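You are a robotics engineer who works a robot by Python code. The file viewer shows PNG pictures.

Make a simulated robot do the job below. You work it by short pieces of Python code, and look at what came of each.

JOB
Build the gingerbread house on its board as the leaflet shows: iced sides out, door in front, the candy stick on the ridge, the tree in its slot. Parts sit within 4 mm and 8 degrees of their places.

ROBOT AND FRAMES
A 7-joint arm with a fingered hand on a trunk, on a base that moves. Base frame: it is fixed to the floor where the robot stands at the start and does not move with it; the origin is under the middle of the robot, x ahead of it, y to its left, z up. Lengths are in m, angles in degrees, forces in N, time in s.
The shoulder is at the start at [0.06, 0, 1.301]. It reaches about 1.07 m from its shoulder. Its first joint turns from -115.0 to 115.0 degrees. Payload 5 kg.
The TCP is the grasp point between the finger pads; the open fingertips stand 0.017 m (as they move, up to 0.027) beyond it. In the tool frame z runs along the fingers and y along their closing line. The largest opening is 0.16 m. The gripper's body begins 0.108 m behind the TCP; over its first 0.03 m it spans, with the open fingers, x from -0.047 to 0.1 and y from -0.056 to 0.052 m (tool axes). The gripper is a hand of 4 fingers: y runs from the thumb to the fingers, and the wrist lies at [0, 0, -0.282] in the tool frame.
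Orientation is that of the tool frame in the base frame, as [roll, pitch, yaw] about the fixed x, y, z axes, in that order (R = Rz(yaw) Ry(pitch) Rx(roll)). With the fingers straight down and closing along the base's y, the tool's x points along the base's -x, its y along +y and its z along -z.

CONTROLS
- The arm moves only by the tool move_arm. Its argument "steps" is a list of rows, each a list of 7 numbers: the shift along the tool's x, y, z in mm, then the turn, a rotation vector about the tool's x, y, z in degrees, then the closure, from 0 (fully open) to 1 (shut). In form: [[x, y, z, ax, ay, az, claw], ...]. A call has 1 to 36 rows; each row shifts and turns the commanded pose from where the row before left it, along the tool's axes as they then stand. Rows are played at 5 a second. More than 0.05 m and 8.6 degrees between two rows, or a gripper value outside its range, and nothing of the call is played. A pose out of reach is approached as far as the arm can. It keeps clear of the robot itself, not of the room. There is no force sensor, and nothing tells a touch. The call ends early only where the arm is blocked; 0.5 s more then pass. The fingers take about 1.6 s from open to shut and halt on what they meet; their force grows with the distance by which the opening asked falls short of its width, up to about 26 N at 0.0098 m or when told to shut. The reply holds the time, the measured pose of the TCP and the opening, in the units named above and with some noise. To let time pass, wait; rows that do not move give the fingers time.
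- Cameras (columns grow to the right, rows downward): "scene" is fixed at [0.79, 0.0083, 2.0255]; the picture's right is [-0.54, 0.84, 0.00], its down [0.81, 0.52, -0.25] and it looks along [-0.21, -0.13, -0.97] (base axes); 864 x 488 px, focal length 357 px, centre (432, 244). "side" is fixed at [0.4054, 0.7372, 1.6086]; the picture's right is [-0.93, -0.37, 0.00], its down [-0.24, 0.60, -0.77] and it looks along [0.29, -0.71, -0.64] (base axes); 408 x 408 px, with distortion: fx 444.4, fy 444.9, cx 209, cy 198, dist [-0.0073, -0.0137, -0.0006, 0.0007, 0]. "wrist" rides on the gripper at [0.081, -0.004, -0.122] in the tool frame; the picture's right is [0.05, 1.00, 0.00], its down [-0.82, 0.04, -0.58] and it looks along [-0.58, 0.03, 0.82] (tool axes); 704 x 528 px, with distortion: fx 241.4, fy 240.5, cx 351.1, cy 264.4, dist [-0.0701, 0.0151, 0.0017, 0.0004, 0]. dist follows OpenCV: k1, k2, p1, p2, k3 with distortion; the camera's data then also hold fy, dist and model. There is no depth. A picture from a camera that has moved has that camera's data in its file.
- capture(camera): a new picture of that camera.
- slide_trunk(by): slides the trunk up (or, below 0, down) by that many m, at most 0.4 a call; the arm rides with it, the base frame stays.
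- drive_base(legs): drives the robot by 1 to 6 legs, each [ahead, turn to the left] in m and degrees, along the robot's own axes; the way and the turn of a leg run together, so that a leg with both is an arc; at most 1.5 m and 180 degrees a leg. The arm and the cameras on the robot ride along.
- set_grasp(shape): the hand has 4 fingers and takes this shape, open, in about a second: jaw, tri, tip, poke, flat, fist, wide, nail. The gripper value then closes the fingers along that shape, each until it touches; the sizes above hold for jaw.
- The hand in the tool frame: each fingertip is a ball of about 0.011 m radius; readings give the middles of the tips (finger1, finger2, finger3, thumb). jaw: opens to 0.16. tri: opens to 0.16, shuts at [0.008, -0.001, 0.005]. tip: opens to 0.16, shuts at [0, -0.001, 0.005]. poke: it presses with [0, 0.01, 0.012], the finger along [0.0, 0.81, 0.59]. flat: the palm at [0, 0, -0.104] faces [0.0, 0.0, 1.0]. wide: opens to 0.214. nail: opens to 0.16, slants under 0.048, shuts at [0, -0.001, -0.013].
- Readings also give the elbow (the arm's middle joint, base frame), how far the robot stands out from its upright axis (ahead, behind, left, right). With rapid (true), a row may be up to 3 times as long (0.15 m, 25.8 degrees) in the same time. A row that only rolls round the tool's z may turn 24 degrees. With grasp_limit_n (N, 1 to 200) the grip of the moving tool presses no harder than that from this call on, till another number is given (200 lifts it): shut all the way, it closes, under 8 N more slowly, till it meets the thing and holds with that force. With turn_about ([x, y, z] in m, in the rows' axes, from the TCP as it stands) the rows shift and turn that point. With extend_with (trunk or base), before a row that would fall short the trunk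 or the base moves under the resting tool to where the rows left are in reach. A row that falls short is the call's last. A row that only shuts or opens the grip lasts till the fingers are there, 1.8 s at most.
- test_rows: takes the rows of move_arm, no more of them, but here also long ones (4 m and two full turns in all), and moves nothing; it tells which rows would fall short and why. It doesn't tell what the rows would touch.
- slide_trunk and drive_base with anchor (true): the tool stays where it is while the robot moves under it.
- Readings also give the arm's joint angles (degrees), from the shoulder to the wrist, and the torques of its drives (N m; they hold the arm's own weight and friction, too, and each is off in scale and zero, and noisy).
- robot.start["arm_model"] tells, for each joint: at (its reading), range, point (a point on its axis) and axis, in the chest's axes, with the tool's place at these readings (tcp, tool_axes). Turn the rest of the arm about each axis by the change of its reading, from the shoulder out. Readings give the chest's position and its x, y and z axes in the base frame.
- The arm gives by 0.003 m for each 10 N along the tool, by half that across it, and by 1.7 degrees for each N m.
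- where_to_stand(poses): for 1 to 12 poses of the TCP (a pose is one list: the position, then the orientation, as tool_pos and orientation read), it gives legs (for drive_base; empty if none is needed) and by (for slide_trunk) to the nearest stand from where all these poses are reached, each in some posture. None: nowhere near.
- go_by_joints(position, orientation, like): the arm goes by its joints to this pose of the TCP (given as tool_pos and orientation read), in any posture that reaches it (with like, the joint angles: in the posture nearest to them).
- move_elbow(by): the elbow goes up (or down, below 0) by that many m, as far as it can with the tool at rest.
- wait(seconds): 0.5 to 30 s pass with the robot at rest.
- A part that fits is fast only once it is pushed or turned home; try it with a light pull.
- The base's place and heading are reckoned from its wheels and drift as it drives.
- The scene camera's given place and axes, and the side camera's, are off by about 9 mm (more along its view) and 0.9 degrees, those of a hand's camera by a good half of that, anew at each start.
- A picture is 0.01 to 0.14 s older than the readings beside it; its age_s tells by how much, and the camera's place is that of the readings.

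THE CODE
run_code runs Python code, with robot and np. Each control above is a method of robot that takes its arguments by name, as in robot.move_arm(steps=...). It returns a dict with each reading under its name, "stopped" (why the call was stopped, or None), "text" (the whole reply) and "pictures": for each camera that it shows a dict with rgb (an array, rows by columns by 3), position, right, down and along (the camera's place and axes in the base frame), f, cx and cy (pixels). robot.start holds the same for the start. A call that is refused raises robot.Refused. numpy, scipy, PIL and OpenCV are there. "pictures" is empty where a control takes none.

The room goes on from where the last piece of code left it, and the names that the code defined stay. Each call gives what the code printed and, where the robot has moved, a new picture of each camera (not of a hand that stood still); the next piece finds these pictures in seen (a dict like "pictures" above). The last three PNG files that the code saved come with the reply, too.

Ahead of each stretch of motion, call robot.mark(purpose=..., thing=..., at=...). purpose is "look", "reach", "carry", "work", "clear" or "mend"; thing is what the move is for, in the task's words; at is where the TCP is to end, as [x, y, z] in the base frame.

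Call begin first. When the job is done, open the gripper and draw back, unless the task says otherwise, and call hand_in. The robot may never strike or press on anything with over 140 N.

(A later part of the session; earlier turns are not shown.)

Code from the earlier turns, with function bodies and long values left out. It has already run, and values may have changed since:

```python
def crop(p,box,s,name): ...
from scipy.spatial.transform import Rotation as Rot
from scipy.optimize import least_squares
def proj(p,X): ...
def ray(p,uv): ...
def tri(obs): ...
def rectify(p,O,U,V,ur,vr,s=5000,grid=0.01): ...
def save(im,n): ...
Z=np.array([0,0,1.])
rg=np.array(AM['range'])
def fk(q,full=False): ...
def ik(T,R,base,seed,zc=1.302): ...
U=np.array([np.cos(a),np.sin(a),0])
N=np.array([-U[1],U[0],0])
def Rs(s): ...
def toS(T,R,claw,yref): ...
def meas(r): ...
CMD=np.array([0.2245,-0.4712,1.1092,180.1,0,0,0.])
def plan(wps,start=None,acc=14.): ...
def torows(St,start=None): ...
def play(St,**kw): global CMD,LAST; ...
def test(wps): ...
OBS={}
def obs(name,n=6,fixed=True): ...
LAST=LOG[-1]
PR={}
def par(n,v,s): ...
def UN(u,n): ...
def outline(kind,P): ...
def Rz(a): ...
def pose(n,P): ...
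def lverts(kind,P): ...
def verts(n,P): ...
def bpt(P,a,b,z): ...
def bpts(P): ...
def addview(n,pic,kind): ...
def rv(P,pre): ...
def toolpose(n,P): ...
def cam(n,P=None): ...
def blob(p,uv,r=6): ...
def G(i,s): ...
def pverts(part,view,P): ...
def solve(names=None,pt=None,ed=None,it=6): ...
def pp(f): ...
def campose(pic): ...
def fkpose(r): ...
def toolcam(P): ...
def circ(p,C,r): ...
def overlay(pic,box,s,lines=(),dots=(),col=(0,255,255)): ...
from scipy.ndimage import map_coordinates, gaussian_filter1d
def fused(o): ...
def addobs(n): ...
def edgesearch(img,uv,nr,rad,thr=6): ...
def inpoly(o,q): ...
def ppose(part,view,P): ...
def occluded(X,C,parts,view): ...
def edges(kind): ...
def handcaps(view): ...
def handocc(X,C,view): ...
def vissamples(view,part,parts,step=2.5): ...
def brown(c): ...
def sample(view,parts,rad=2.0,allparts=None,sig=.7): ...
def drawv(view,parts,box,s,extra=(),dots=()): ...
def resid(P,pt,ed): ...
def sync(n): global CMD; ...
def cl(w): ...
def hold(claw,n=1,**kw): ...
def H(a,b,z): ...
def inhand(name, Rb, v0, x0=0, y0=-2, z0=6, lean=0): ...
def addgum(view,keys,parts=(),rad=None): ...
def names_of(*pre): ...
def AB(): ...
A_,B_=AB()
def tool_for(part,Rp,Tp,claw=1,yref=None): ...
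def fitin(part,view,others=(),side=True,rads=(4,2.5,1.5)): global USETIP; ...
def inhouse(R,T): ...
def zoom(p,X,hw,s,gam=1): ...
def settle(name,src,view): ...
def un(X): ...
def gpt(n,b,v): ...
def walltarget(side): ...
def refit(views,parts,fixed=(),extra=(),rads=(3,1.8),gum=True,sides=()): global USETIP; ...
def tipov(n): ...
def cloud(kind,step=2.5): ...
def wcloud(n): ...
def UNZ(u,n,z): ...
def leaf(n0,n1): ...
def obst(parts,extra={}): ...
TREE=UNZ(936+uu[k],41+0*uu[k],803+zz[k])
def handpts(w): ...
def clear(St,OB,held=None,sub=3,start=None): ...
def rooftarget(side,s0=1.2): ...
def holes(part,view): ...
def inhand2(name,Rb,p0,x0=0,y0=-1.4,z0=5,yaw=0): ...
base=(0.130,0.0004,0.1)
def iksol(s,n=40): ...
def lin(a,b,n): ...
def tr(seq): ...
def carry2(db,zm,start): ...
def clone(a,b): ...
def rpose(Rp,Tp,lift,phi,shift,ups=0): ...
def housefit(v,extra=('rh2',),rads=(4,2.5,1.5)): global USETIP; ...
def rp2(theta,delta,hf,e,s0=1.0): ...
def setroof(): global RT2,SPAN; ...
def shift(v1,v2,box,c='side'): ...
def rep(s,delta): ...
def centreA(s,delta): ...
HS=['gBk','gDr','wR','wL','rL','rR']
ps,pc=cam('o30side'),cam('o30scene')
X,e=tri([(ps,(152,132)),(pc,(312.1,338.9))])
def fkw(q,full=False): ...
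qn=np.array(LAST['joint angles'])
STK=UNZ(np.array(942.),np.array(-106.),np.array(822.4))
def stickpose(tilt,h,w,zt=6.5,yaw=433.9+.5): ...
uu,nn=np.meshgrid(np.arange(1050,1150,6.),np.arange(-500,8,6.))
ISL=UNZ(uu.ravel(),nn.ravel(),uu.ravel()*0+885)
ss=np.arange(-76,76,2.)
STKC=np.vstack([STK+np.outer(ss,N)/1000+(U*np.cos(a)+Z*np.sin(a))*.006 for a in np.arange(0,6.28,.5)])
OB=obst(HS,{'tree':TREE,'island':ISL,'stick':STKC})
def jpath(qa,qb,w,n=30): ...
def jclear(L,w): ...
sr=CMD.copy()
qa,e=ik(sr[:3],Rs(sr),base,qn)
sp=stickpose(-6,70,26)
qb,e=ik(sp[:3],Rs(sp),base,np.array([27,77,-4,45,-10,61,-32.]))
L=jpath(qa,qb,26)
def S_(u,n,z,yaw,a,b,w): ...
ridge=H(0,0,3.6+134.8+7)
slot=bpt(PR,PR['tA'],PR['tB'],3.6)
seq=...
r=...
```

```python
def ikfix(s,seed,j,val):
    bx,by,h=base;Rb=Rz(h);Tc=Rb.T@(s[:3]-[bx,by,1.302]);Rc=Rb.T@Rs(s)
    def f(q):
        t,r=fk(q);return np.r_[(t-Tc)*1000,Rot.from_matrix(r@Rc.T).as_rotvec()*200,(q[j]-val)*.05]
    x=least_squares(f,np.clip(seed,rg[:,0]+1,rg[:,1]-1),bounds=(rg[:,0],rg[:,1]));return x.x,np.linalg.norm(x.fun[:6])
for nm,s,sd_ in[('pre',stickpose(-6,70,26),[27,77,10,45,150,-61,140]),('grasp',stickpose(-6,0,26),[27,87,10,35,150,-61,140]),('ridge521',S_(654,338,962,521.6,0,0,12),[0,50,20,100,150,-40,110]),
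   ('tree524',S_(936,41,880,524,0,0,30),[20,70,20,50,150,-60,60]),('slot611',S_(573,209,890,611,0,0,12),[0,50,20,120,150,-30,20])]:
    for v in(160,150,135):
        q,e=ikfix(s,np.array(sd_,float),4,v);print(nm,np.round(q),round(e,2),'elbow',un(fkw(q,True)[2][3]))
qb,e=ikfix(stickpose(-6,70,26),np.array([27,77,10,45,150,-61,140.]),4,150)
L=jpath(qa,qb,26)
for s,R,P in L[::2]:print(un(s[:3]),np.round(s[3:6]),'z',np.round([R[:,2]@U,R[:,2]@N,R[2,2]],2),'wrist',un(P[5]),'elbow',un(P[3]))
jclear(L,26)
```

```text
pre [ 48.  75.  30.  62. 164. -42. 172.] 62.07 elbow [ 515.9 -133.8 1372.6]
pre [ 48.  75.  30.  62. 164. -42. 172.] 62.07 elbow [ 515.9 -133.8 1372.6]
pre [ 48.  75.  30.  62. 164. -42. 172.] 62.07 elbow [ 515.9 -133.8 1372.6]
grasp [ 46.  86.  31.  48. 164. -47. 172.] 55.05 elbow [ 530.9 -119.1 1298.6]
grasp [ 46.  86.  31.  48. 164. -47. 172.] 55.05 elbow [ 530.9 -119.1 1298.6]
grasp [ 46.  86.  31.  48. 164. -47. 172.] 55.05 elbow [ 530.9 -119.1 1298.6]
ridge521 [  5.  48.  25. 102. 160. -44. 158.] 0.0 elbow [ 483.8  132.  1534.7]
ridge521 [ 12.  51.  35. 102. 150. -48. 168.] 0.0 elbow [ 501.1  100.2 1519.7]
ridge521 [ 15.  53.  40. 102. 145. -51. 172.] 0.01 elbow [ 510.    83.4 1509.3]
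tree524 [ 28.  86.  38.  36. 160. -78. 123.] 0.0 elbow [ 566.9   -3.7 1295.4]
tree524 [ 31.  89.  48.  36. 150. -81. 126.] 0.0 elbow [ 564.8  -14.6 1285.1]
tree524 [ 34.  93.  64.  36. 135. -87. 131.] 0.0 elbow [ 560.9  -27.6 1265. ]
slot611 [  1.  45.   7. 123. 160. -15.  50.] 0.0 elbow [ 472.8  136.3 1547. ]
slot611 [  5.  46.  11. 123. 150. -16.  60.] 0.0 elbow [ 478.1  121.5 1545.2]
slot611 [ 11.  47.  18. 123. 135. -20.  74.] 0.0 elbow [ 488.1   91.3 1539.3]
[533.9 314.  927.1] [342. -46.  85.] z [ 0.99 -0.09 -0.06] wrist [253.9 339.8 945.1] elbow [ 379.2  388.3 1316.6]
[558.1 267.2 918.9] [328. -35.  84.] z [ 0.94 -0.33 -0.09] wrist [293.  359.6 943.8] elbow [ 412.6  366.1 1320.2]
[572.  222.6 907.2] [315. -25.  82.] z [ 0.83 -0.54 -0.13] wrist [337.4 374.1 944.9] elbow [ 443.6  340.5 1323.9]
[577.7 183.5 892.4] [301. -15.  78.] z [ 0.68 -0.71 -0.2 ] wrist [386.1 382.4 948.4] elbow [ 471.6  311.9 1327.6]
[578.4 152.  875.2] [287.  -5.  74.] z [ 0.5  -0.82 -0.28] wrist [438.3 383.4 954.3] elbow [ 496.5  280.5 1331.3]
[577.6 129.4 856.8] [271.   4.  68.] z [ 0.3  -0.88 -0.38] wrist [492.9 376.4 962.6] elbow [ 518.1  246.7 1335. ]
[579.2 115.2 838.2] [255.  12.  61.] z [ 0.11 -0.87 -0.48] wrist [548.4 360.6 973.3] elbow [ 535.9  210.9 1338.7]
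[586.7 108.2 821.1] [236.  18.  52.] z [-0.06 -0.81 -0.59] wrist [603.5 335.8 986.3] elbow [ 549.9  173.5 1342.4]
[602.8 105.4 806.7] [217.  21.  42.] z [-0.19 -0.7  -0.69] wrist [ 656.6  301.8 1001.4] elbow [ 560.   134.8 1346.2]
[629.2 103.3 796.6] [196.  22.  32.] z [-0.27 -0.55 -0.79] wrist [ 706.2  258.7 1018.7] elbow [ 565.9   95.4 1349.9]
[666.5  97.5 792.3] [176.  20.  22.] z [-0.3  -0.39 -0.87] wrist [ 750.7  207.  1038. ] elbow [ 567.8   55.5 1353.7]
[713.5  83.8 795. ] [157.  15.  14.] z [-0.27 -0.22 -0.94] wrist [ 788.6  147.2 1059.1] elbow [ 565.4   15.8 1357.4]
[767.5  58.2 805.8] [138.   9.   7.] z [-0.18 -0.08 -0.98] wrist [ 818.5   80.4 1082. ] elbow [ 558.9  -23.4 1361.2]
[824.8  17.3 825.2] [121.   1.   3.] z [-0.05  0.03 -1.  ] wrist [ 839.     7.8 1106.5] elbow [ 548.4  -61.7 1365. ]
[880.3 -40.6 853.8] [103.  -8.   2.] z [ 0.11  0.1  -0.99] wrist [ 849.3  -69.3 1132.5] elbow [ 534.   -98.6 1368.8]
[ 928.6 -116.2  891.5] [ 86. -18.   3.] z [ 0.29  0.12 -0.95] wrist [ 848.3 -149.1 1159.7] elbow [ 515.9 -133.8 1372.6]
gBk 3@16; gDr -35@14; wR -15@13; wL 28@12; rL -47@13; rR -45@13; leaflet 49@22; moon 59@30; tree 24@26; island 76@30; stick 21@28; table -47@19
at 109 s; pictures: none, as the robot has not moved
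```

```python
def stickpose(tilt,h,w,zt=6.5,yaw=254.4):
    s=np.r_[0,0,0,yaw,tilt,0,cl(w)];R=Rs(s);s[:3]=STK-R@np.array([0,-.001,zt/1000+h/1000]);return s
for nm,s,sd_ in[('pre',stickpose(8,70,26),[27,77,10,45,150,-61,0]),('grasp',stickpose(8,0,26),[27,87,10,35,150,-61,0]),('ridge341',S_(654,338,962,341.6,0,0,12),[0,50,20,100,150,-40,0]),
   ('tree344',S_(936,41,880,344,-5,0,30),[20,70,20,50,150,-60,-60]),('slot251',S_(573,209,890,251,-5,0,12),[0,50,20,120,150,-30,60]),('slot431',S_(573,209,890,431,-5,0,12),[0,50,20,120,150,-30,-100])]:
    for v in(160,150,135):
        q,e=ikfix(s,np.array(sd_,float),4,v);print(nm,np.round(q),round(e,2),'elbow',un(fkw(q,True)[2][3]))
qb,e=ikfix(stickpose(8,70,26),np.array([27,77,10,45,150,-61,0.]),4,150)
L=jpath(qa,qb,26)
for s,R,P in L[::2]:print(un(s[:3]),np.round(s[3:6]),'z',np.round([R[:,2]@U,R[:,2]@N,R[2,2]],2),'wrist',un(P[5]),'elbow',un(P[3]))
jclear(L,26)
seq=[sr,S_(560,200,940,325,-30,75,26),S_(680,30,950,290,-10,45,26),stickpose(8,70,26),stickpose(8,0,26),stickpose(8,150,12),
     S_(654,338,1010,341.6,0,0,12),S_(654,338,962,341.6,0,0,12),S_(654,338,1020,341.6,0,0,30),S_(936,41,960,344,-5,0,30),S_(936,41,875,344,-5,0,30),S_(936,41,960,344,-5,0,30),
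     S_(573,209,960,251,-5,0,12),S_(573,209,890,251,-5,0,12)]
for k in (2,3,4,5,8,11,14):
    r=robot.test_rows(steps=torows(np.array(seq[:k])));print(k,r['would fall short']);
```

```text
pre [ 42.  77.  31.  51. 160. -59.  18.] 0.0 elbow [ 537.8  -95.9 1353.5]
pre [ 45.  80.  40.  51. 150. -63.  22.] 0.0 elbow [ 531.7 -113.1 1340.9]
pre [ 50.  85.  55.  51. 135. -70.  29.] 0.0 elbow [ 521.5 -136.5 1313.5]
grasp [ 39.  88.  30.  39. 160. -60.  15.] 0.0 elbow [ 547.8  -78.2 1282.8]
grasp [ 42.  90.  39.  39. 150. -62.  18.] 0.0 elbow [ 542.8  -89.8 1274. ]
grasp [ 45.  93.  54.  39. 135. -67.  24.] 0.0 elbow [ 534.5 -105.  1255.7]
ridge341 [  5.  48.  25. 102. 160. -44. -22.] 0.0 elbow [ 483.8  132.  1534.8]
ridge341 [ 12.  51.  35. 102. 150. -48. -12.] 0.0 elbow [ 501.1  100.2 1519.8]
ridge341 [ 23.  60.  52. 102. 135. -60.   2.] 0.0 elbow [ 531.6   40.  1472.6]
tree344 [ 25.  86.  33.  36. 160. -78. -54.] 0.0 elbow [ 569.3   14.8 1298.8]
tree344 [ 28.  88.  43.  36. 150. -81. -51.] 0.0 elbow [ 567.7    2.9 1289.5]
tree344 [ 31.  92.  59.  36. 135. -87. -46.] 0.0 elbow [ 564.4  -11.8 1270.6]
slot251 [  9.  47.  15. 119. 160. -24.  52.] 0.0 elbow [ 489.5  101.6 1535.6]
slot251 [ 14.  49.  20. 119. 150. -27.  61.] 0.0 elbow [ 496.4   78.2 1530. ]
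slot251 [ 24.  52.  31. 119. 135. -33.  76.] 0.0 elbow [ 508.6   30.5 1512.4]
slot431 [  -8.   44.   -1.  127.  160.   -6. -131.] 0.0 elbow [ 454.7  172.7 1552.7]
slot431 [  -6.   44.    1.  127.  150.   -6. -121.] 0.0 elbow [ 457.2  166.9 1552.6]
slot431 [  -3.   44.    4.  127.  135.   -8. -106.] 0.0 elbow [ 462.   155.3 1552.3]
[533.9 314.  927.1] [342. -46.  85.] z [ 0.99 -0.09 -0.06] wrist [253.9 339.8 945.1] elbow [ 379.2  388.3 1316.6]
[557.6 282.  916.8] [332. -45.  83.] z [ 0.95 -0.29 -0.09] wrist [289.4 364.7 942.1] elbow [ 411.2  367.2 1318. ]
[575.8 250.8 904.4] [323. -44.  79.] z [ 0.87 -0.48 -0.13] wrist [331.1 385.3 942.3] elbow [ 441.   343.1 1319.4]
[589.6 222.  890.5] [315. -43.  74.] z [ 0.75 -0.63 -0.2 ] wrist [378.2 400.1 945.4] elbow [ 468.3  316.1 1320.8]
[600.7 197.  875.5] [308. -42.  69.] z [ 0.61 -0.75 -0.27] wrist [430.2 408.1 951.6] elbow [ 492.7  286.6 1322.3]
[611.1 176.3 860.3] [302. -41.  62.] z [ 0.44 -0.82 -0.36] wrist [485.7 407.9 960.7] elbow [ 514.2  254.8 1323.8]
[622.9 159.8 845.8] [297. -39.  54.] z [ 0.28 -0.85 -0.45] wrist [543.7 398.6 972.7] elbow [ 532.4  221.1 1325.4]
[638.1 146.7 832.9] [292. -37.  47.] z [ 0.13 -0.83 -0.55] wrist [602.4 379.7 987.3] elbow [ 547.1  185.7 1327. ]
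[658.5 135.3 822.6] [288. -34.  39.] z [-0.01 -0.76 -0.65] wrist [ 660.2  350.5 1004.5] elbow [ 558.3  149.  1328.6]
[685.1 123.4 816. ] [284. -30.  31.] z [-0.11 -0.67 -0.74] wrist [ 715.4  311.1 1024. ] elbow [ 565.8  111.3 1330.3]
[718.2 108.3 814. ] [280. -26.  24.] z [-0.17 -0.54 -0.82] wrist [ 766.   261.6 1045.7] elbow [ 569.5   73.1 1332. ]
[757.3  87.3 817.6] [276. -20.  18.] z [-0.19 -0.41 -0.89] wrist [ 810.3  202.5 1069.2] elbow [ 569.5   34.8 1333.7]
[801.   57.4 827.3] [271. -14.  12.] z [-0.16 -0.27 -0.95] wrist [ 846.5  134.8 1094.4] elbow [ 565.6   -3.4 1335.5]
[846.6  16.2 843.8] [266.  -7.   8.] z [-0.09 -0.15 -0.98] wrist [ 872.9   59.6 1121. ] elbow [ 557.9  -41.  1337.3]
[891.1 -38.  867.3] [260.   0.   3.] z [ 0.01 -0.06 -1.  ] wrist [ 888.1  -21.4 1148.6] elbow [ 546.6  -77.7 1339.1]
[ 930.4 -106.1  898. ] [254.   8.  -0.] z [ 0.14  0.   -0.99] wrist [ 891.1 -106.4 1177.1] elbow [ 531.7 -113.1 1340.9]
gBk -19@17; gDr -51@13; wR -28@12; wL 20@12; rL -52@13; rR -58@13; leaflet 28@21; moon 32@30; tree 6@26; island 75@30; stick 29@28; table -17@19
Traceback (most recent call last):
  File "code78", line 15, in <module>
    r=robot.test_rows(steps=torows(np.array(seq[:k])));print(k,r['would fall short']);
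                                                               ~^^^^^^^^^^^^^^^^^^^^
KeyError: 'would fall short'
at 109 s; pictures: scene, wrist, side
```

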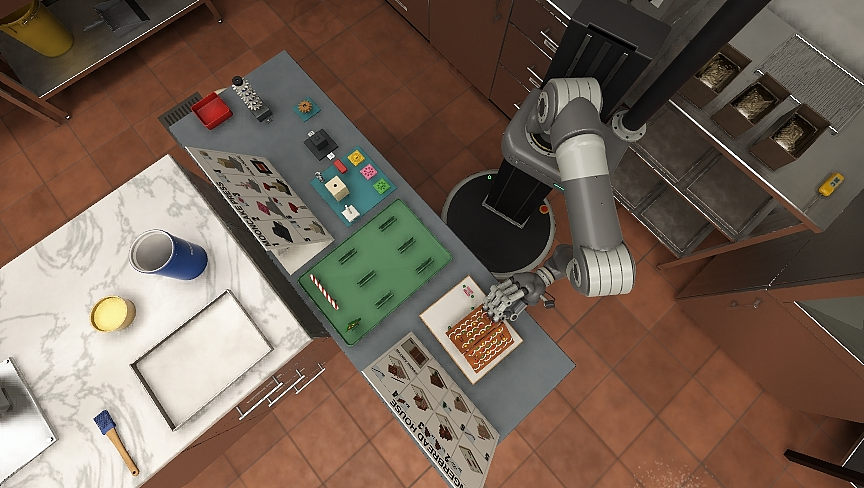

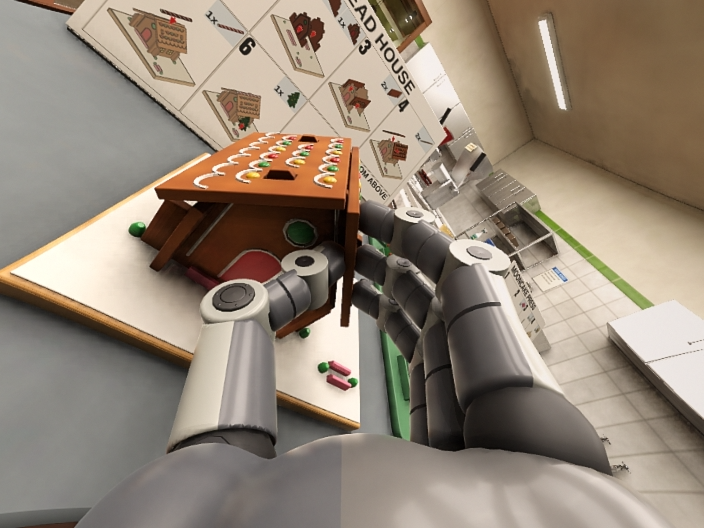

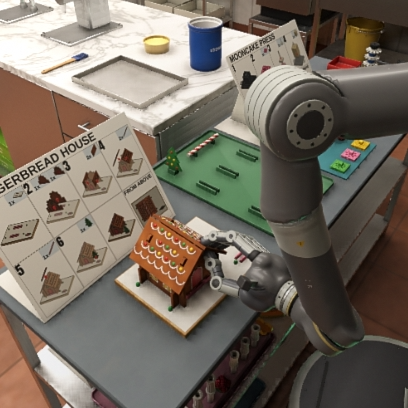

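```python
for k in (2,3,4,5,8,11,14): print(k,tr(np.array(seq[:k])))
def jtrack(St,q):
    out=[]
    for s in St:
        q,e=ik(s[:3],Rs(s),base,q);out.append(np.r_[q,e])
    return np.array(out)
so=CMD.copy();so[6]=cl(22)
sr=so.copy();sr[:3]+=-A_*.042;sr[6]=cl(26)
wp=[(sr,20,12),(S_(545,230,960,322,-42,72,26),45,60),(S_(720,60,975,285,-25,32,26),48,100),(stickpose(8,70,26),48,0)]
St=plan(wp,start=so);print(len(St));print(tr(St[:36]))
Q=jtrack(St,qn)
for s,q in list(zip(St,Q))[::2]:print(un(s[:3]),np.round(s[3:6]),'wrist',un(s[:3]-.282*Rs(s)[:,2]),np.round(q))
clear(St,OB,start=so)
```

```text
2 OK
3 OK
4 OK
5 OK
8 OK
11 OK
14 OK
23
OK
[569.  312.5 927.1] [342. -46.  85.] wrist [288.7 338.4 945.1] [ -37.   82.   12.  118.  114. -135.  106.    0.]
[537.8 303.9 931. ] [340. -45.  83.] wrist [260.1 346.6 954.3] [ -40.   81.   14.  119.  120. -133.  107.    0.]
[541.9 262.9 947.1] [330. -44.  77.] wrist [285.7 371.3 993.1] [ -35.   75.   17.  121.  124. -123.  100.    0.]
[558.9 220.4 959.5] [320. -41.  69.] wrist [ 343.8  386.6 1034.7] [ -27.   68.   19.  120.  126. -113.   91.    0.]
[597.  179.5 964.5] [311. -37.  60.] wrist [ 437.6  383.2 1076.8] [ -16.   62.   21.  117.  126. -102.   80.    0.]
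[639.4 138.3 968.1] [302. -33.  50.] wrist [ 542.5  355.9 1119.1] [ -5.  58.  21. 111. 128. -92.  68.   0.]
[683.1  96.2 971. ] [293. -28.  41.] wrist [ 646.9  303.  1159.3] [  5.  56.  21. 103. 134. -85.  55.   0.]
[732.5  51.9 965.9] [284. -22.  31.] wrist [ 740.4  223.4 1189.7] [ 15.  56.  21.  93. 142. -79.  44.   0.]
[789.3   5.3 949.6] [275. -14.  21.] wrist [ 812.1  124.6 1204.2] [ 24.  60.  22.  82. 148. -72.  35.   0.]
[851.1 -43.5 927. ] [266.  -4.  12.] wrist [ 859.7   18.5 1202. ] [ 32.  66.  23.  70. 155. -65.  26.   0.]
[908.  -88.5 906.2] [258.   4.   3.] wrist [ 884.9  -73.2 1186.8] [ 38.  73.  24.  57. 163. -59.  18.   0.]
[ 930.4 -106.1  898. ] [254.   8.   0.] wrist [ 891.1 -106.4 1177.3] [ 41.  77.  27.  51. 164. -58.  16.   0.]
hand-gDr 4.8 @0.0; hand-wR 24.3 @0.0; hand-rL 17.1 @0.0; hand-rR 7.1 @0.0; hand-moon 31.7 @23.0  of 23
at 109 s; pictures: scene, wrist, side
```

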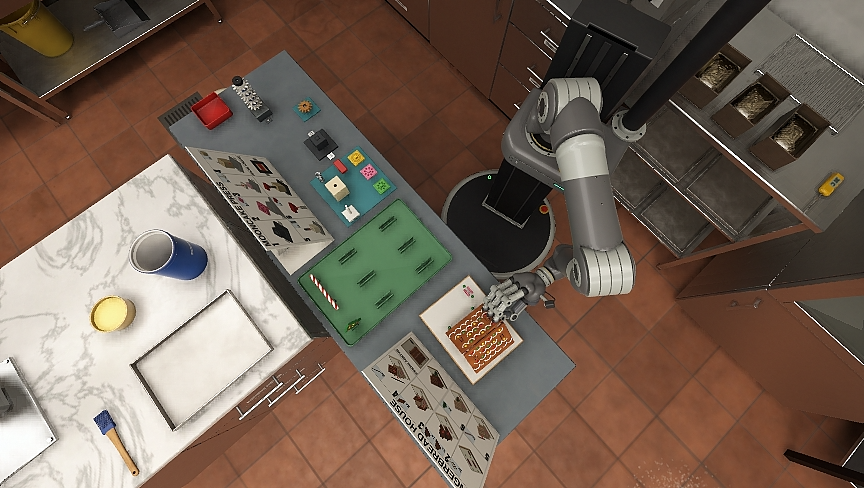

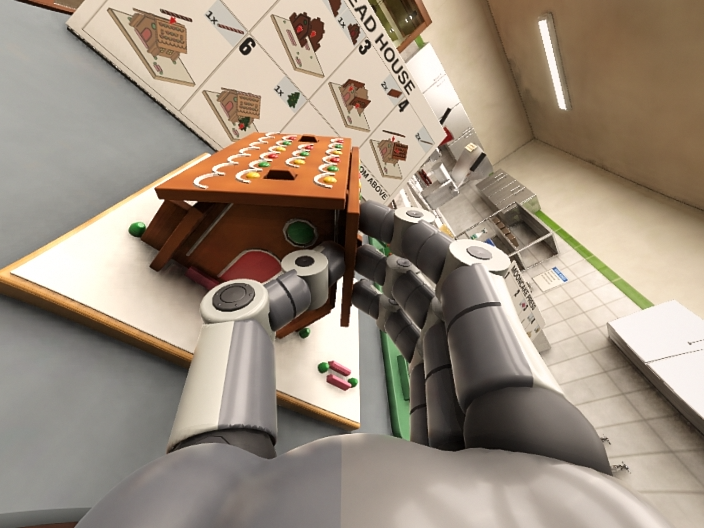

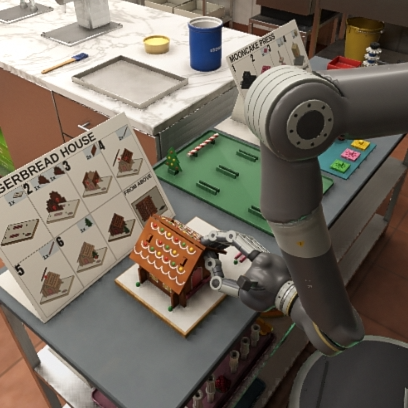

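```python
so=CMD.copy();so[6]=cl(14)
s1=so.copy();s1[:3]+=-A_*.008;s1[6]=cl(22)
sr=so.copy();sr[:3]+=-A_*.040;sr[6]=cl(26)
St=np.vstack([so,plan([(s1,8,4),(sr,20,0)],start=so)]);print(len(St),tr(St))
robot.mark(purpose='clear',thing='right roof panel',at=[float(v) for v in sr[:3]])
r=play(St)
obs('o31');addobs('o31')
addgum('o31',['t1','t2'])
refit({'o31':HS,'o31side':['rL','rR','gDr','wL'],'o31scene':['rL','rR']},['rL','rR','gDr','wL','wR'],rads=(2.5,1.5))
save(drawv('o31',HS,(120,90,460,350),4),'/tmp/a.png')
```

```text
6 OK
stopped None t 111.7 pos [0.6061, 0.1534, 0.9272] ori [95.3, -43.6, 64.8] w 0.0244
 q [-40.9, 81.5, 13.3, 119.2, 118.8, -135.1, 107.7] tq [-0.46, -25.52, 0.78, 1.59, 0.51, -0.79, 0.04] chest [0.1298, -0.0005, 1.2991] base [0.1307, 0.0002, 0.2]
 tips [[0.0295, 0.0229, 0.0073], [-0.0003, 0.0227, 0.0066], [-0.0302, 0.023, 0.0071], [-0.0005, -0.0247, 0.004]]
 rows 6 cmd [  0.6048   0.152    0.9271 342.3985 -45.8372  84.7516   0.8375] 
 meas-cmd mm/deg [ 1.34  1.38  0.1   0.06 -0.31 -0.29]
o31 t1 [-0.1 -0.6]; o31 t2 [ 1.2 -1.2]; 
n 908 rms 0.788682983185913 median 0.30083866926456587
n 896 rms 0.46671216195190296 median 0.25303126056502856
rL  house frame mm [ 1.1 73.1 69.2] yaw,lean,pitch [178.88 -44.9   -0.13]
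rR  house frame mm [ -0.8 -74.2  69.2] yaw,lean,pitch [ -0.98 -44.96   0.16]
gDr  house frame mm [-48.7   0.1   2.9] yaw,lean,pitch [-88.83  -0.59   0.05]
wL  house frame mm [-0.6 55.   3.9] yaw,lean,pitch [-179.98    0.1     0.  ]
wR  house frame mm [ -3.4 -55.5   2.5] yaw,lean,pitch [ 0.7  -0.2  -0.01]
o31:0=-0.52(0.24)  o31:1=-0.67(0.24)  o31:2=-0.17(0.21)  o31:3=0.01(0.06)  o31:4=-0.00(0.07)  o31:5=-0.11(0.07)
at 112 s; pictures: scene, wrist, side, a.png
```

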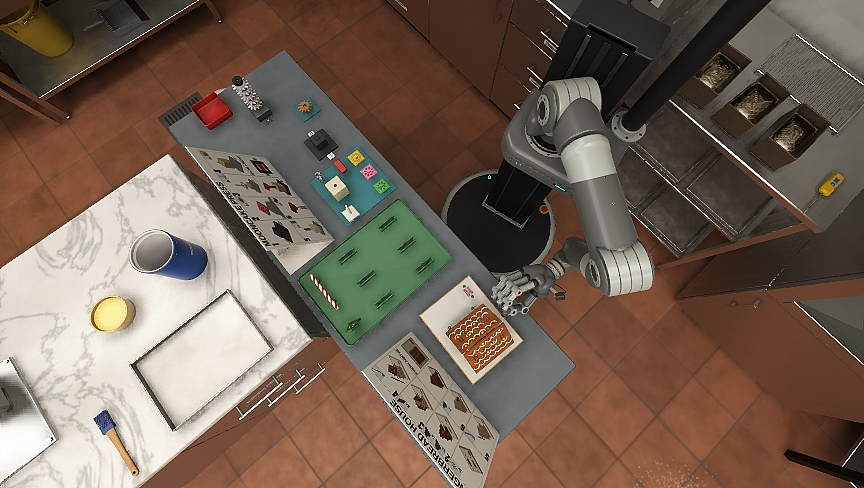

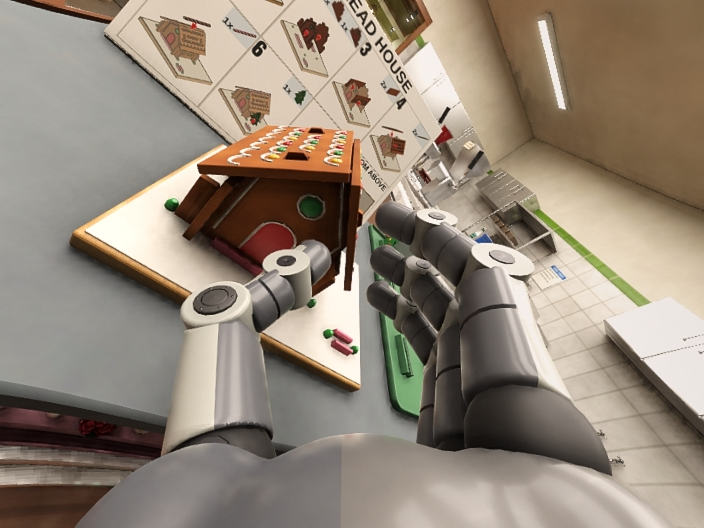

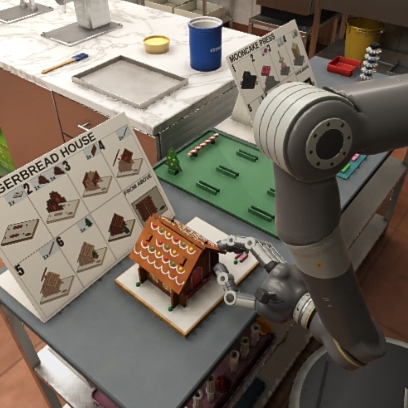

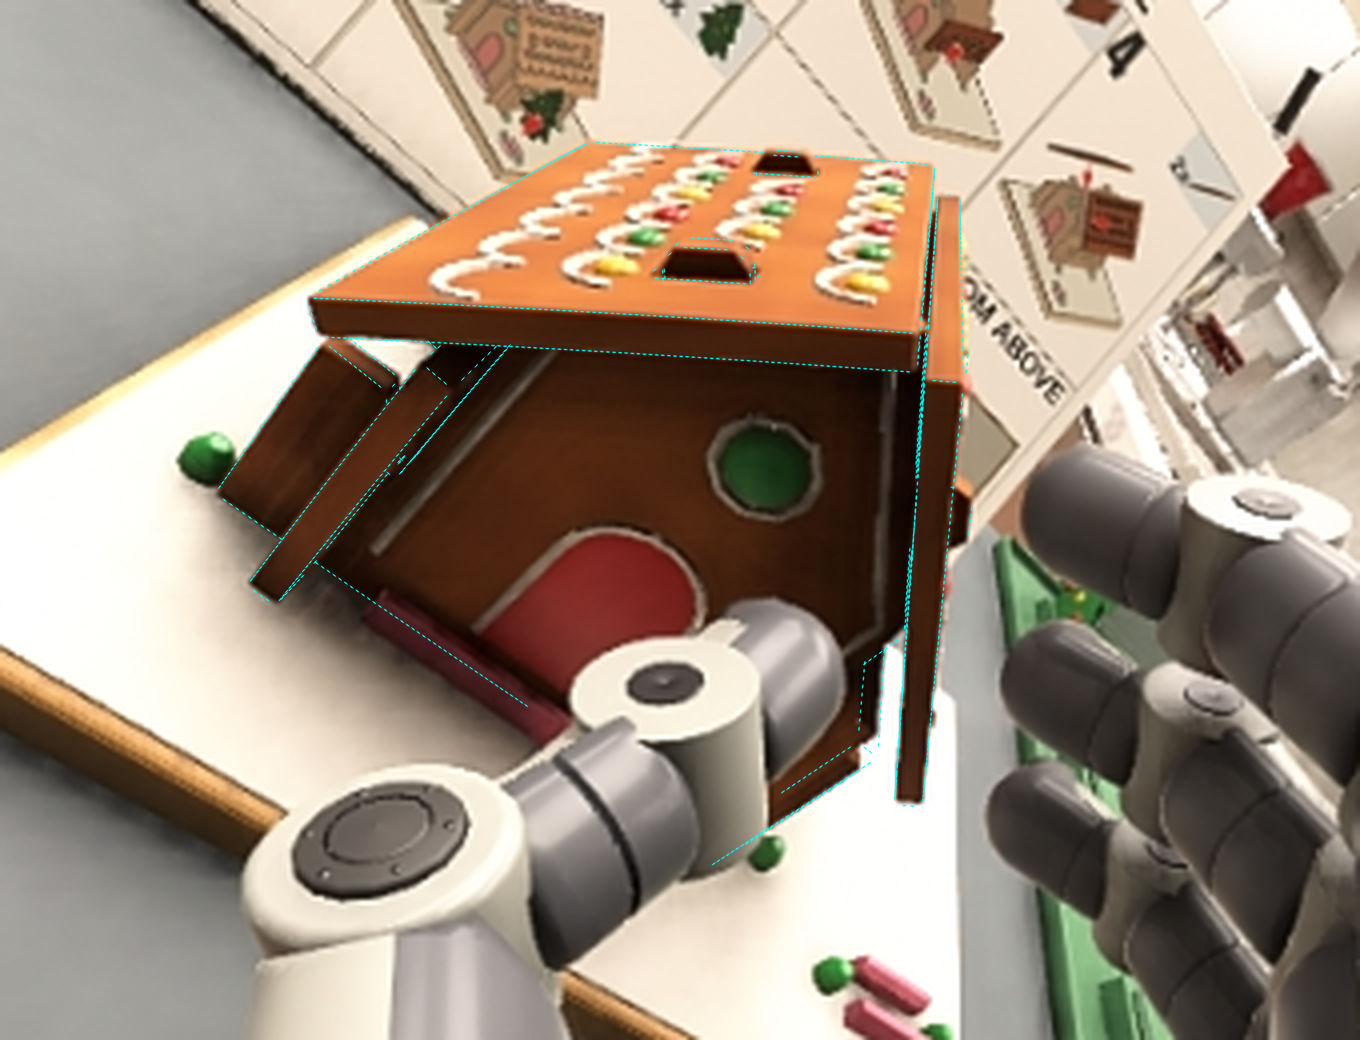

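```python
OB=obst(HS,{'tree':TREE,'island':ISL,'stick':STKC})
pre=stickpose(7,42,28)
wp=[(S_(535,230,955,324,-42,73,28),45,60),(S_(720,60,975,285,-25,32,28),48,100),(stickpose(7,95,28),48,45),(pre,30,0)]
St=plan(wp);print(len(St),tr(St));clear(St,OB)
print(tr(np.vstack([St,lin(pre,stickpose(7,0,24),3)])))
assert tr(St)=='OK'
robot.mark(purpose='reach',thing='candy stick',at=[float(v) for v in stickpose(7,0,24)[:3]])
r=play(St)
obs('o32');addobs('o32')
p=cam('o32')
save(rectify(p,np.array([0,0,.8224]),-N,U,(0.01,.21),(.905,.985),s=6000,grid=.01),'/tmp/a.png')
```

```text
23 OK
hand-gDr 32.0 @7.3; hand-wR 35.0 @2.7; hand-rL 30.6 @0.0; hand-rR 18.7 @3.0; hand-moon 30.8 @22.7; hand-stick 32.6 @23.0  of 23
OK
stopped None t 116.8 pos [0.8682, -0.3621, 0.8715] ori [-173.0, -0.3, -105.8] w 0.0259
 q [48.4, 89.6, 58.0, 45.8, 132.4, -72.0, 29.1] tq [-0.15, -39.7, 7.21, -4.56, -0.02, 0.19, 0.18] chest [0.1298, -0.0004, 1.3013] base [0.1306, 0.0002, 0.2]
 tips [[0.0301, 0.0241, 0.0067], [0.0, 0.0238, 0.0075], [-0.0296, 0.0238, 0.007], [-0.0002, -0.0257, 0.0044]]
 rows 23 cmd [  0.869   -0.3612   0.8704 254.4      7.       0.       0.825 ] 
 meas-cmd mm/deg [-0.81 -0.88  1.08 -0.16 -0.    0.3 ]
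at 117 s; pictures: scene, wrist, side, a.png
```

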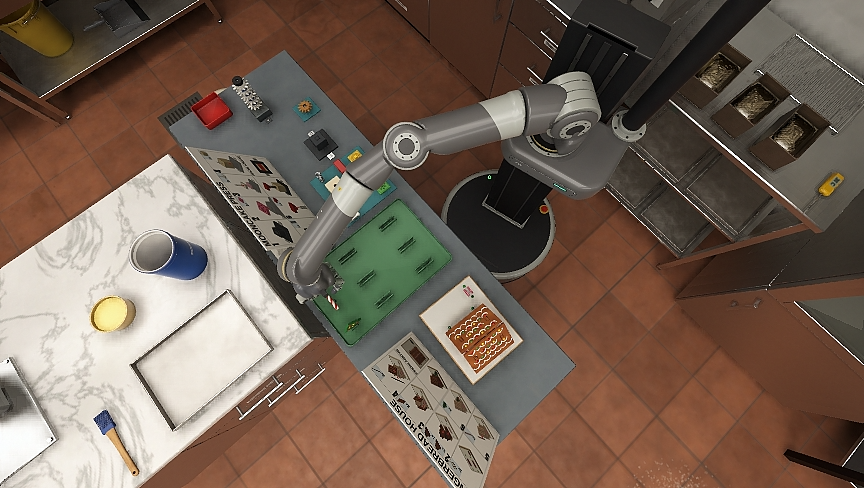

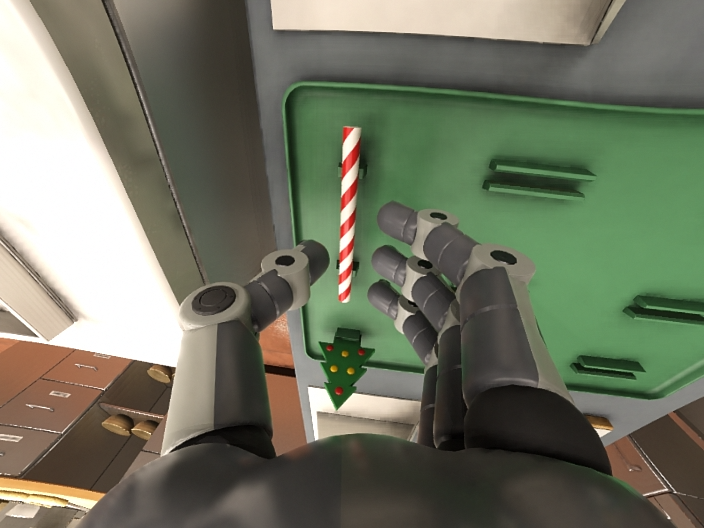

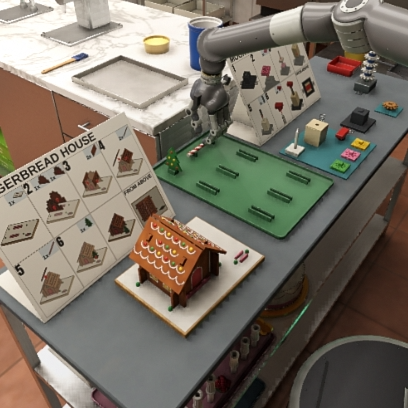

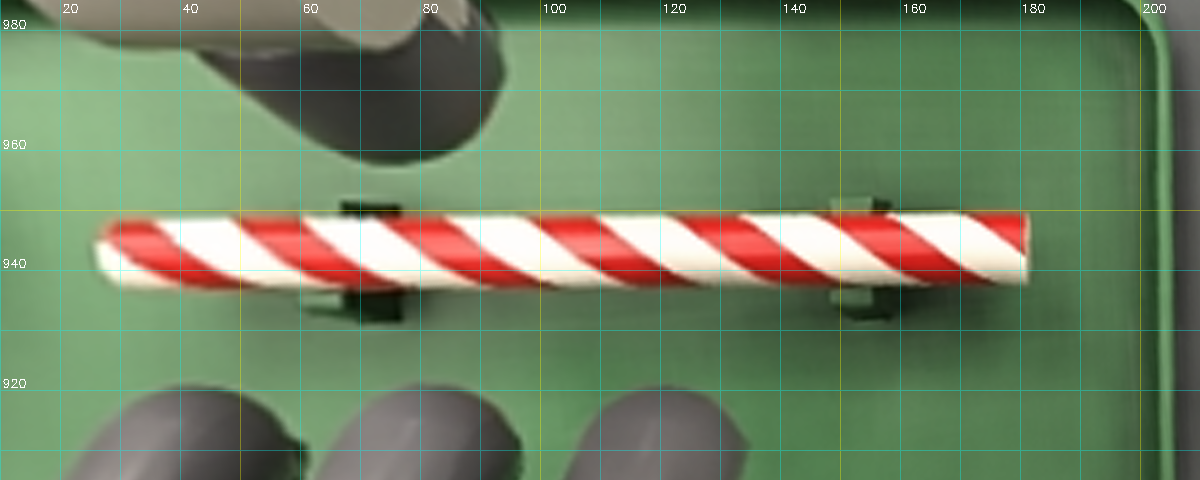

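```python
sync('o32')
STK=UNZ(np.array(943.2),np.array(-105.9),np.array(822.4))
g=stickpose(7,0,22,yaw=254.2);print(un(g[:3]))
g1=stickpose(7,12,26,yaw=254.2)
St=plan([(g1,16,6),(g,8,0)]);gc=g.copy();gc[6]=1
St=np.vstack([St,gc]);print(len(St),tr(St))
r=play(St,grasp_limit_n=8)
obs('o33');addobs('o33')
p=cam('o33')
save(rectify(p,np.array([0,0,.8224]),-N,U,(0.01,.21),(.905,.985),s=6000,grid=.01),'/tmp/a.png')
crop(OBS['o33']['side'],(170,100,250,170),10,'/tmp/b.png')
```

```text
sync [  0.8678  -0.3615   0.8714 254.2156   6.9104   0.2423   0.825 ]
[ 941.4 -105.9  828.7]
5 OK
stopped None t 119.0 pos [0.875, -0.3629, 0.8285] ori [-173.3, -0.2, -105.7] w 0.0088
 q [44.3, 95.4, 58.4, 35.9, 132.4, -71.5, 24.4] tq [-0.76, -39.5, 7.09, -4.95, -0.06, 0.13, 0.03] chest [0.1298, -0.0005, 1.3013] base [0.1306, 0.0002, 0.2]
 tips [[0.0298, 0.0142, 0.0061], [-0.0007, 0.0148, 0.0053], [-0.0303, 0.0133, 0.0061], [-0.0004, -0.0171, 0.0045]]
 rows 5 cmd [  0.8751  -0.3628   0.8287 254.2      7.       0.       1.    ] 
 meas-cmd mm/deg [-0.12 -0.08 -0.23  0.12 -0.3   0.2 ]
at 119 s; pictures: scene, wrist, side, a.png, b.png
```

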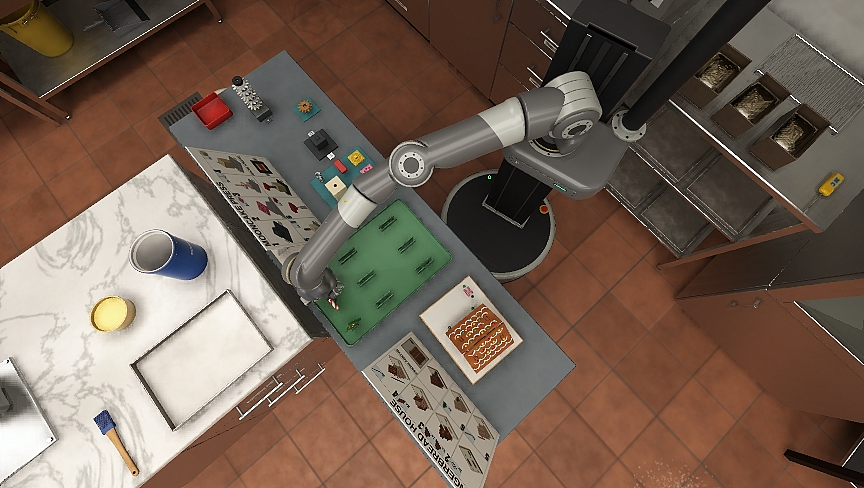

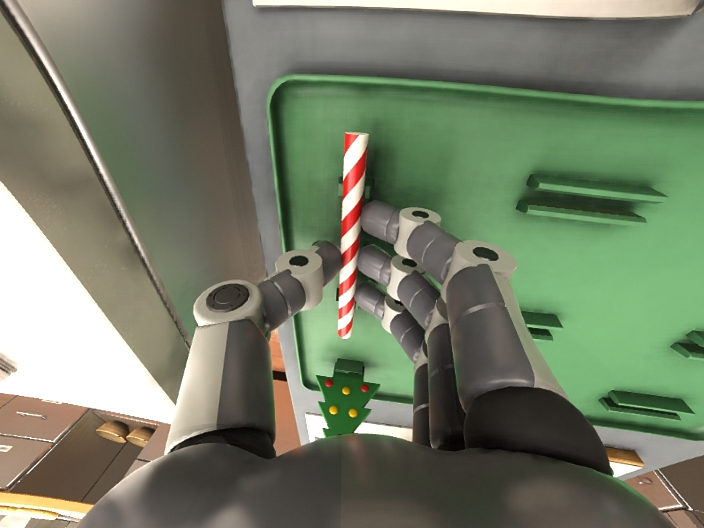

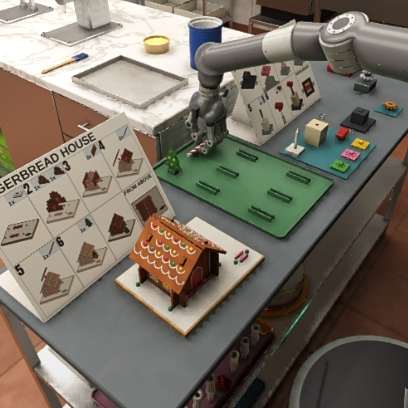

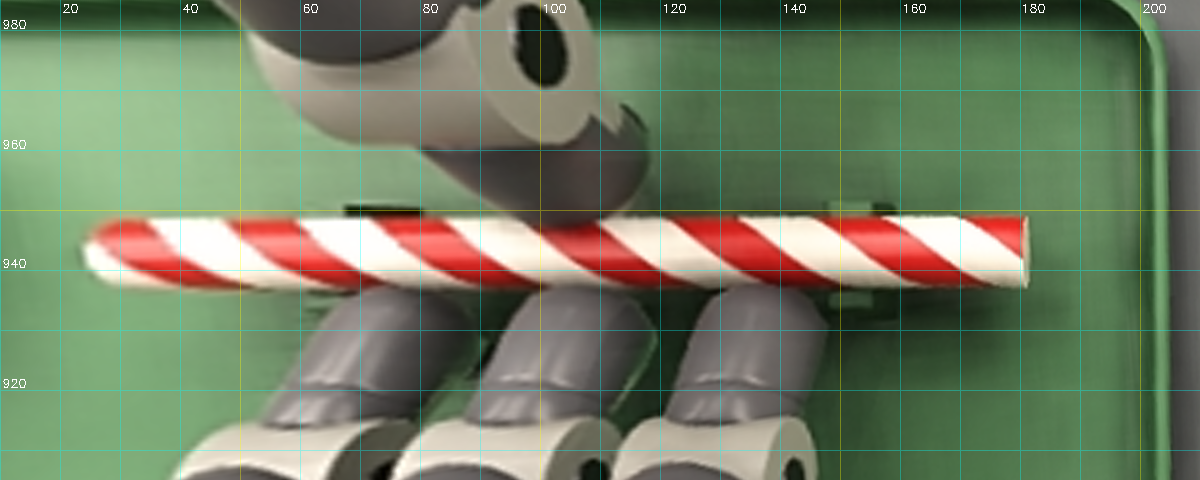

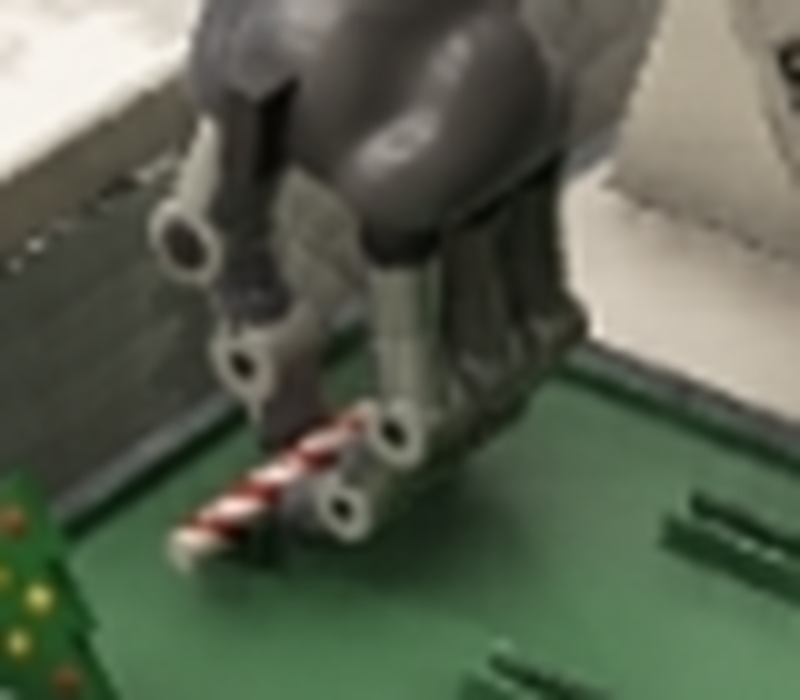

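```python
def stickends(C,d,L): return C-d*L/2,C+d*L/2
def stick_meas(p,C,d,L,r,rad=2.5,chan=lambda im:im[...,0],ts=None,minc=25):
    """edge points of the stick's outline in picture p"""
    im=chan(p['rgb'].astype(np.float32));out=[]
    def search(uv,nr,kind,t):
        o=np.arange(-rad-1.5,rad+1.51,.25);tg=np.array([nr[1],-nr[0]])
        v=np.mean([map_coordinates(im,(uv+np.outer(o,nr)+k*tg)[:,::-1].T,order=1) for k in(-.7,0,.7)],0)
        g=-(v[4:]-v[:-4]);oo=o[2:-2];i=np.argmax(g)
        if g[i]<minc or i<2 or i>len(g)-3:return
        w=np.clip(g-g[i]*.5,0,None)*(abs(oo-oo[i])<1.3);out.append((kind,t,uv+nr*(w@oo/w.sum())))
    for t in (np.linspace(-.47,.47,48) if ts is None else ts):
        X=C+d*L*t;v=X-p['position'];s=np.cross(d,v);s/=np.linalg.norm(s)
        for sg in(-1,1):
            a=proj(p,X+sg*s*r)[0];b=proj(p,X+sg*s*r+d*.002)[0];nr=np.array([(b-a)[1],-(b-a)[0]]);nr/=np.linalg.norm(nr)
            if nr@(a-proj(p,X)[0])<0:nr=-nr
            if 5<a[0]<im.shape[1]-5 and 5<a[1]<im.shape[0]-5:search(a,nr,0,t)
    for e in(-1,1):
        X=C+d*L*e/2;v=X-p['position'];s=np.cross(d,v);s/=np.linalg.norm(s);w=np.cross(s,d)
        k=max((-1,1),key=lambda k:np.linalg.norm(proj(p,X+k*w*r)[0]-proj(p,C)[0]))
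        for an in np.radians([-35,-17,0,17,35]):
            f=lambda an:proj(p,X+r*(k*w*np.cos(an)+s*np.sin(an)))[0];a=f(an);b=f(an+.05);nr=np.array([(b-a)[1],-(b-a)[0]]);nr/=np.linalg.norm(nr)
            if nr@(a-proj(p,C)[0])<0:nr=-nr
            if 5<a[0]<im.shape[1]-5 and 5<a[1]<im.shape[0]-5:search(a,nr,e,k)
    return out
def stick_res(p,M,C,d,L,r):
    res=[]
    for kind,t,uv in M:
        dr=ray(p,uv)[0]
        if kind==0:
            n=np.cross(dr,d);n/=np.linalg.norm(n);dist=np.linalg.norm(C+d*L*t-p['position']);res.append((abs((C-p['position'])@n)-r)/dist*p['f'])
        else:
            X=C+d*L*kind/2;v=X-p['position'];s=np.cross(d,v);s/=np.linalg.norm(s);w=np.cross(s,d);an=np.radians(np.arange(-70,71,2))
            P=proj(p,X+r*(np.outer(np.cos(an),t*w)+np.outer(np.sin(an),s)));i=np.argmin(np.linalg.norm(P-uv,axis=1)[:-1]);tg=P[i+1]-P[i];nr=np.array([tg[1],-tg[0]])/np.linalg.norm(tg);res.append((uv-P[i])@nr)
    return np.array(res)
def sdir(az,el): return np.array([np.cos(np.radians(az))*np.cos(np.radians(el)),np.sin(np.radians(az))*np.cos(np.radians(el)),np.sin(np.radians(el))])
x=np.r_[STK*1000,74.1,0,151,6]
unp=lambda x:(x[:3]/1000,sdir(x[3],x[4]),x[5]/1000,x[6]/1000)
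vs=['o32','o33','o17','o21','o20']
for it in range(2):
    Ms={v:stick_meas(cam(v),*unp(x)) for v in vs}
    f=lambda x:np.concatenate([stick_res(cam(v),Ms[v],*unp(x)) for v in vs])
    s=least_squares(f,x,loss='cauchy',f_scale=.4);x=s.x
    print(un(x[:3]/1000),np.round(x[3:],2),[(v,len(Ms[v]),np.round(np.median(abs(stick_res(cam(v),Ms[v],*unp(x)))),2)) for v in vs])
SL,SR=x[5]/1000,x[6]/1000
R,T=toolpose('o33',PR);print('in hand',R.T@(x[:3]/1000-T)*1000,R.T@sdir(x[3],x[4]))
# o33 alone with length and radius fixed
for it in range(2):
    M=stick_meas(cam('o33'),*unp(x));x0=x.copy()
    s=least_squares(lambda y:np.r_[stick_res(cam('o33'),M,*unp(np.r_[y,x0[5:]])),(y[2]-x0[2])/1.,(y[4]-x0[4])/.5],x[:5],loss='cauchy',f_scale=.4);x[:5]=s.x
SC,SD_=R.T@(x[:3]/1000-T),R.T@sdir(x[3],x[4]);print(un(x[:3]/1000),x[3:5],'in hand',SC*1000,SD_)
save(overlay(OBS['o33']['w'],(300,115,420,355),5,[],[m[2] for m in M]),'/tmp/a.png')
# ridge groove
Rb=Rz(PR['byaw']);hf=lambda X:np.round(Rb.T@(X-H(0,0,0))*1000,1)
for n in('rL','rR'):
    Rp,Tp=pose(n,PR)
    for u in(-76,76):print(n,[hf(Rp@np.array([u,y,99.6])/1000+Tp) for y in(3.2,-3.2)])
```

```text
[ 943.2 -105.8  822.1] [ 74.1   -0.21 150.19   5.68] [('o32', 103, np.float64(0.42)), ('o33', 96, np.float64(0.24)), ('o17', 68, np.float64(0.81)), ('o21', 76, np.float64(0.33)), ('o20', 82, np.float64(0.31))]
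[ 943.1 -105.8  822.1] [ 74.1   -0.22 150.19   5.65] [('o32', 102, np.float64(0.42)), ('o33', 95, np.float64(0.25)), ('o17', 95, np.float64(0.84)), ('o21', 79, np.float64(0.36)), ('o20', 82, np.float64(0.31))]
in hand [-0.3    -1.5822  6.9518] [-1.     -0.0026  0.0012]
[ 943.1 -105.8  822.3] [74.0003 -0.262 ] in hand [-0.2171 -1.5946  6.7634] [-1.     -0.0043  0.0021]
rL [array([ 75.9,  -0.8, 137.4]), array([ 76. ,   3.8, 141.9])]
rL [array([-76.1,   1.9, 137.7]), array([-76. ,   6.5, 142.2])]
rR [array([-75.3,  -0.2, 137.6]), array([-75.4,  -4.7, 142.1])]
rR [array([ 76.7,  -3. , 137.3]), array([ 76.6,  -7.6, 141.8])]
at 119 s; pictures: a.png
```

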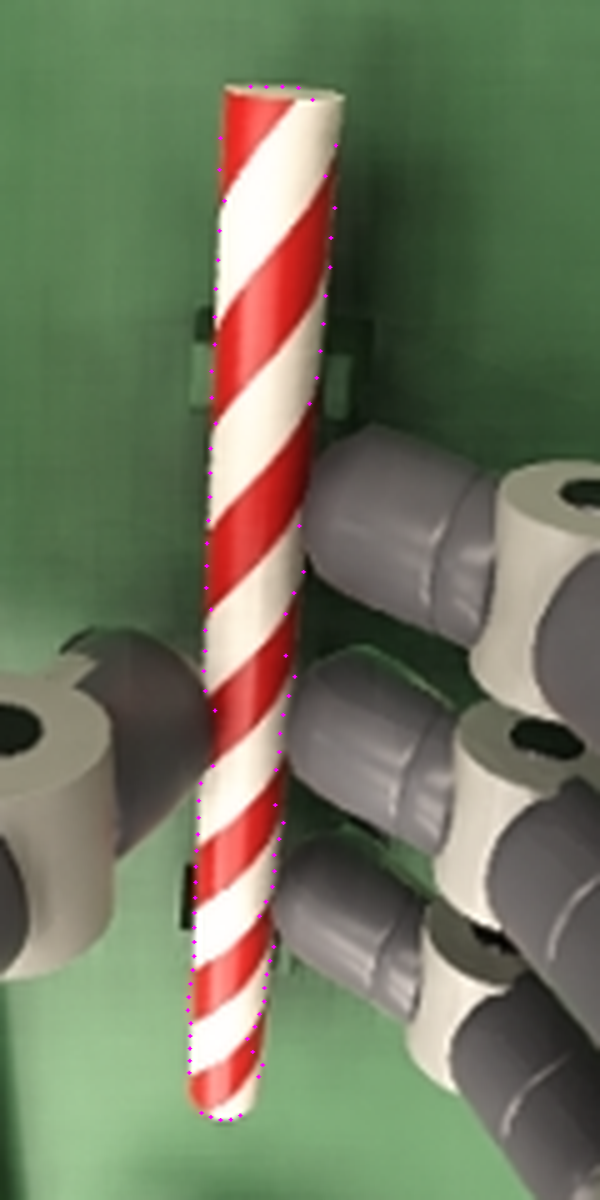

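```python
def groove():
    E=[]
    for sgn in(-1,1):
        P=[]
        for n in('rL','rR'):
            Rp,Tp=pose(n,PR);u=76*sgn*np.sign(Rp[:,0]@A_);P.append(Rp@np.array([u,3.2,99.6])/1000+Tp)
        gap=np.linalg.norm((P[0]-P[1])@B_);dz=P[0][2]-P[1][2];m=(P[0]+P[1])/2
        m=m-B_*dz/2;m[2]+=-gap/2+.0059*2**.5;E.append(m)
    d=E[1]-E[0];d/=np.linalg.norm(d);return (E[0]+E[1])/2,d
def ridgepose(h,tilt=-1.5,claw=1,da=0.3):
    C,d=groove();C=C+d*da/1000+Z*h/1000
    R=Rs(np.r_[0,0,0,360+np.degrees(np.arctan2(d[1],d[0])),tilt,0,1]);a=R@(-SD_)
    R=Rot.from_rotvec(np.cross(a,d)).as_matrix()@R
    return toS(C-R@SC,R,claw,341)
C,d=groove();print(hf(C),Rb.T@d)
for t in(-2,2):
    s=ridgepose(0,t);R=Rs(s);print(t,s,[hf(R@np.array(x)+s[:3]) for x in LAST['fingertips']])
sync('o33')
OB=obst(HS,{'tree':TREE,'island':ISL})
held=np.vstack([SC+np.outer(np.arange(-75,76,3),SD_)/1000+np.array([0,np.cos(a),np.sin(a)])*.006 for a in np.arange(0,6.28,.8)])
up=CMD.copy();up[2]+=.06
up2=S_(900,-50,965,266,6,0,0)
ab=ridgepose(65);pre=ridgepose(20)
St=plan([(up,25,35),(up2,48,70),(ab,48,35),(pre,20,0)]);print(len(St),tr(St));clear(St,OB,held)
for s in St[::2]:print(un(s[:3]),np.round(s[3:6]))
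```

```text
[  0.3  -0.6 144.7] [ 0.9998 -0.0187 -0.0024]
-2 [  0.722    0.1429   0.9658 340.8945  -1.9988  -0.2691   1.    ] [array([ 30.4, -16.8, 145.8]), array([ -0.1, -16.9, 146.8]), array([-29.7, -15. , 146.1]), array([  0.6,  15. , 146.5])]
2 [  0.7218   0.1424   0.9657 340.8847   2.0011  -0.2519   1.    ] [array([ 30.4, -16.8, 144.7]), array([ -0.1, -17. , 145.6]), array([-29.7, -15.1, 145. ]), array([  0.6,  14.8, 147.5])]
sync [  0.8744  -0.3628   0.8288 254.2784   6.7046   0.1721   1.    ]
17 OK
hand-gBk 23.2 @17.0; hand-gDr 23.8 @17.0; hand-rL 12.9 @17.0; hand-rR 14.0 @17.0; hand-moon 33.0 @2.0; hand-table 7.3 @0.0; held-rR 17.5 @17.0; held-gDr 21.1 @17.0; held-rL 17.4 @17.0; held-gBk 20.8 @17.0  of 17
[ 940.7 -106.1  838.6] [254.   7.   0.]
[935.8 -99.3 892.3] [256.   7.   0.]
[899.  -47.4 956.6] [266.   6.   0.]
[849.5  29.5 978.5] [281.   4.  -0.]
[799.2 108.7 992. ] [297.   3.  -0.]
[ 749.   187.8 1005.4] [312.   1.  -0.]
[ 698.7  267.  1018.9] [327.  -0.  -0.]
[ 656.5  333.4 1016.2] [340.  -1.  -0.]
[654.  337.4 985.8] [341.  -1.  -0.]
at 119 s; pictures: scene, wrist, side
```

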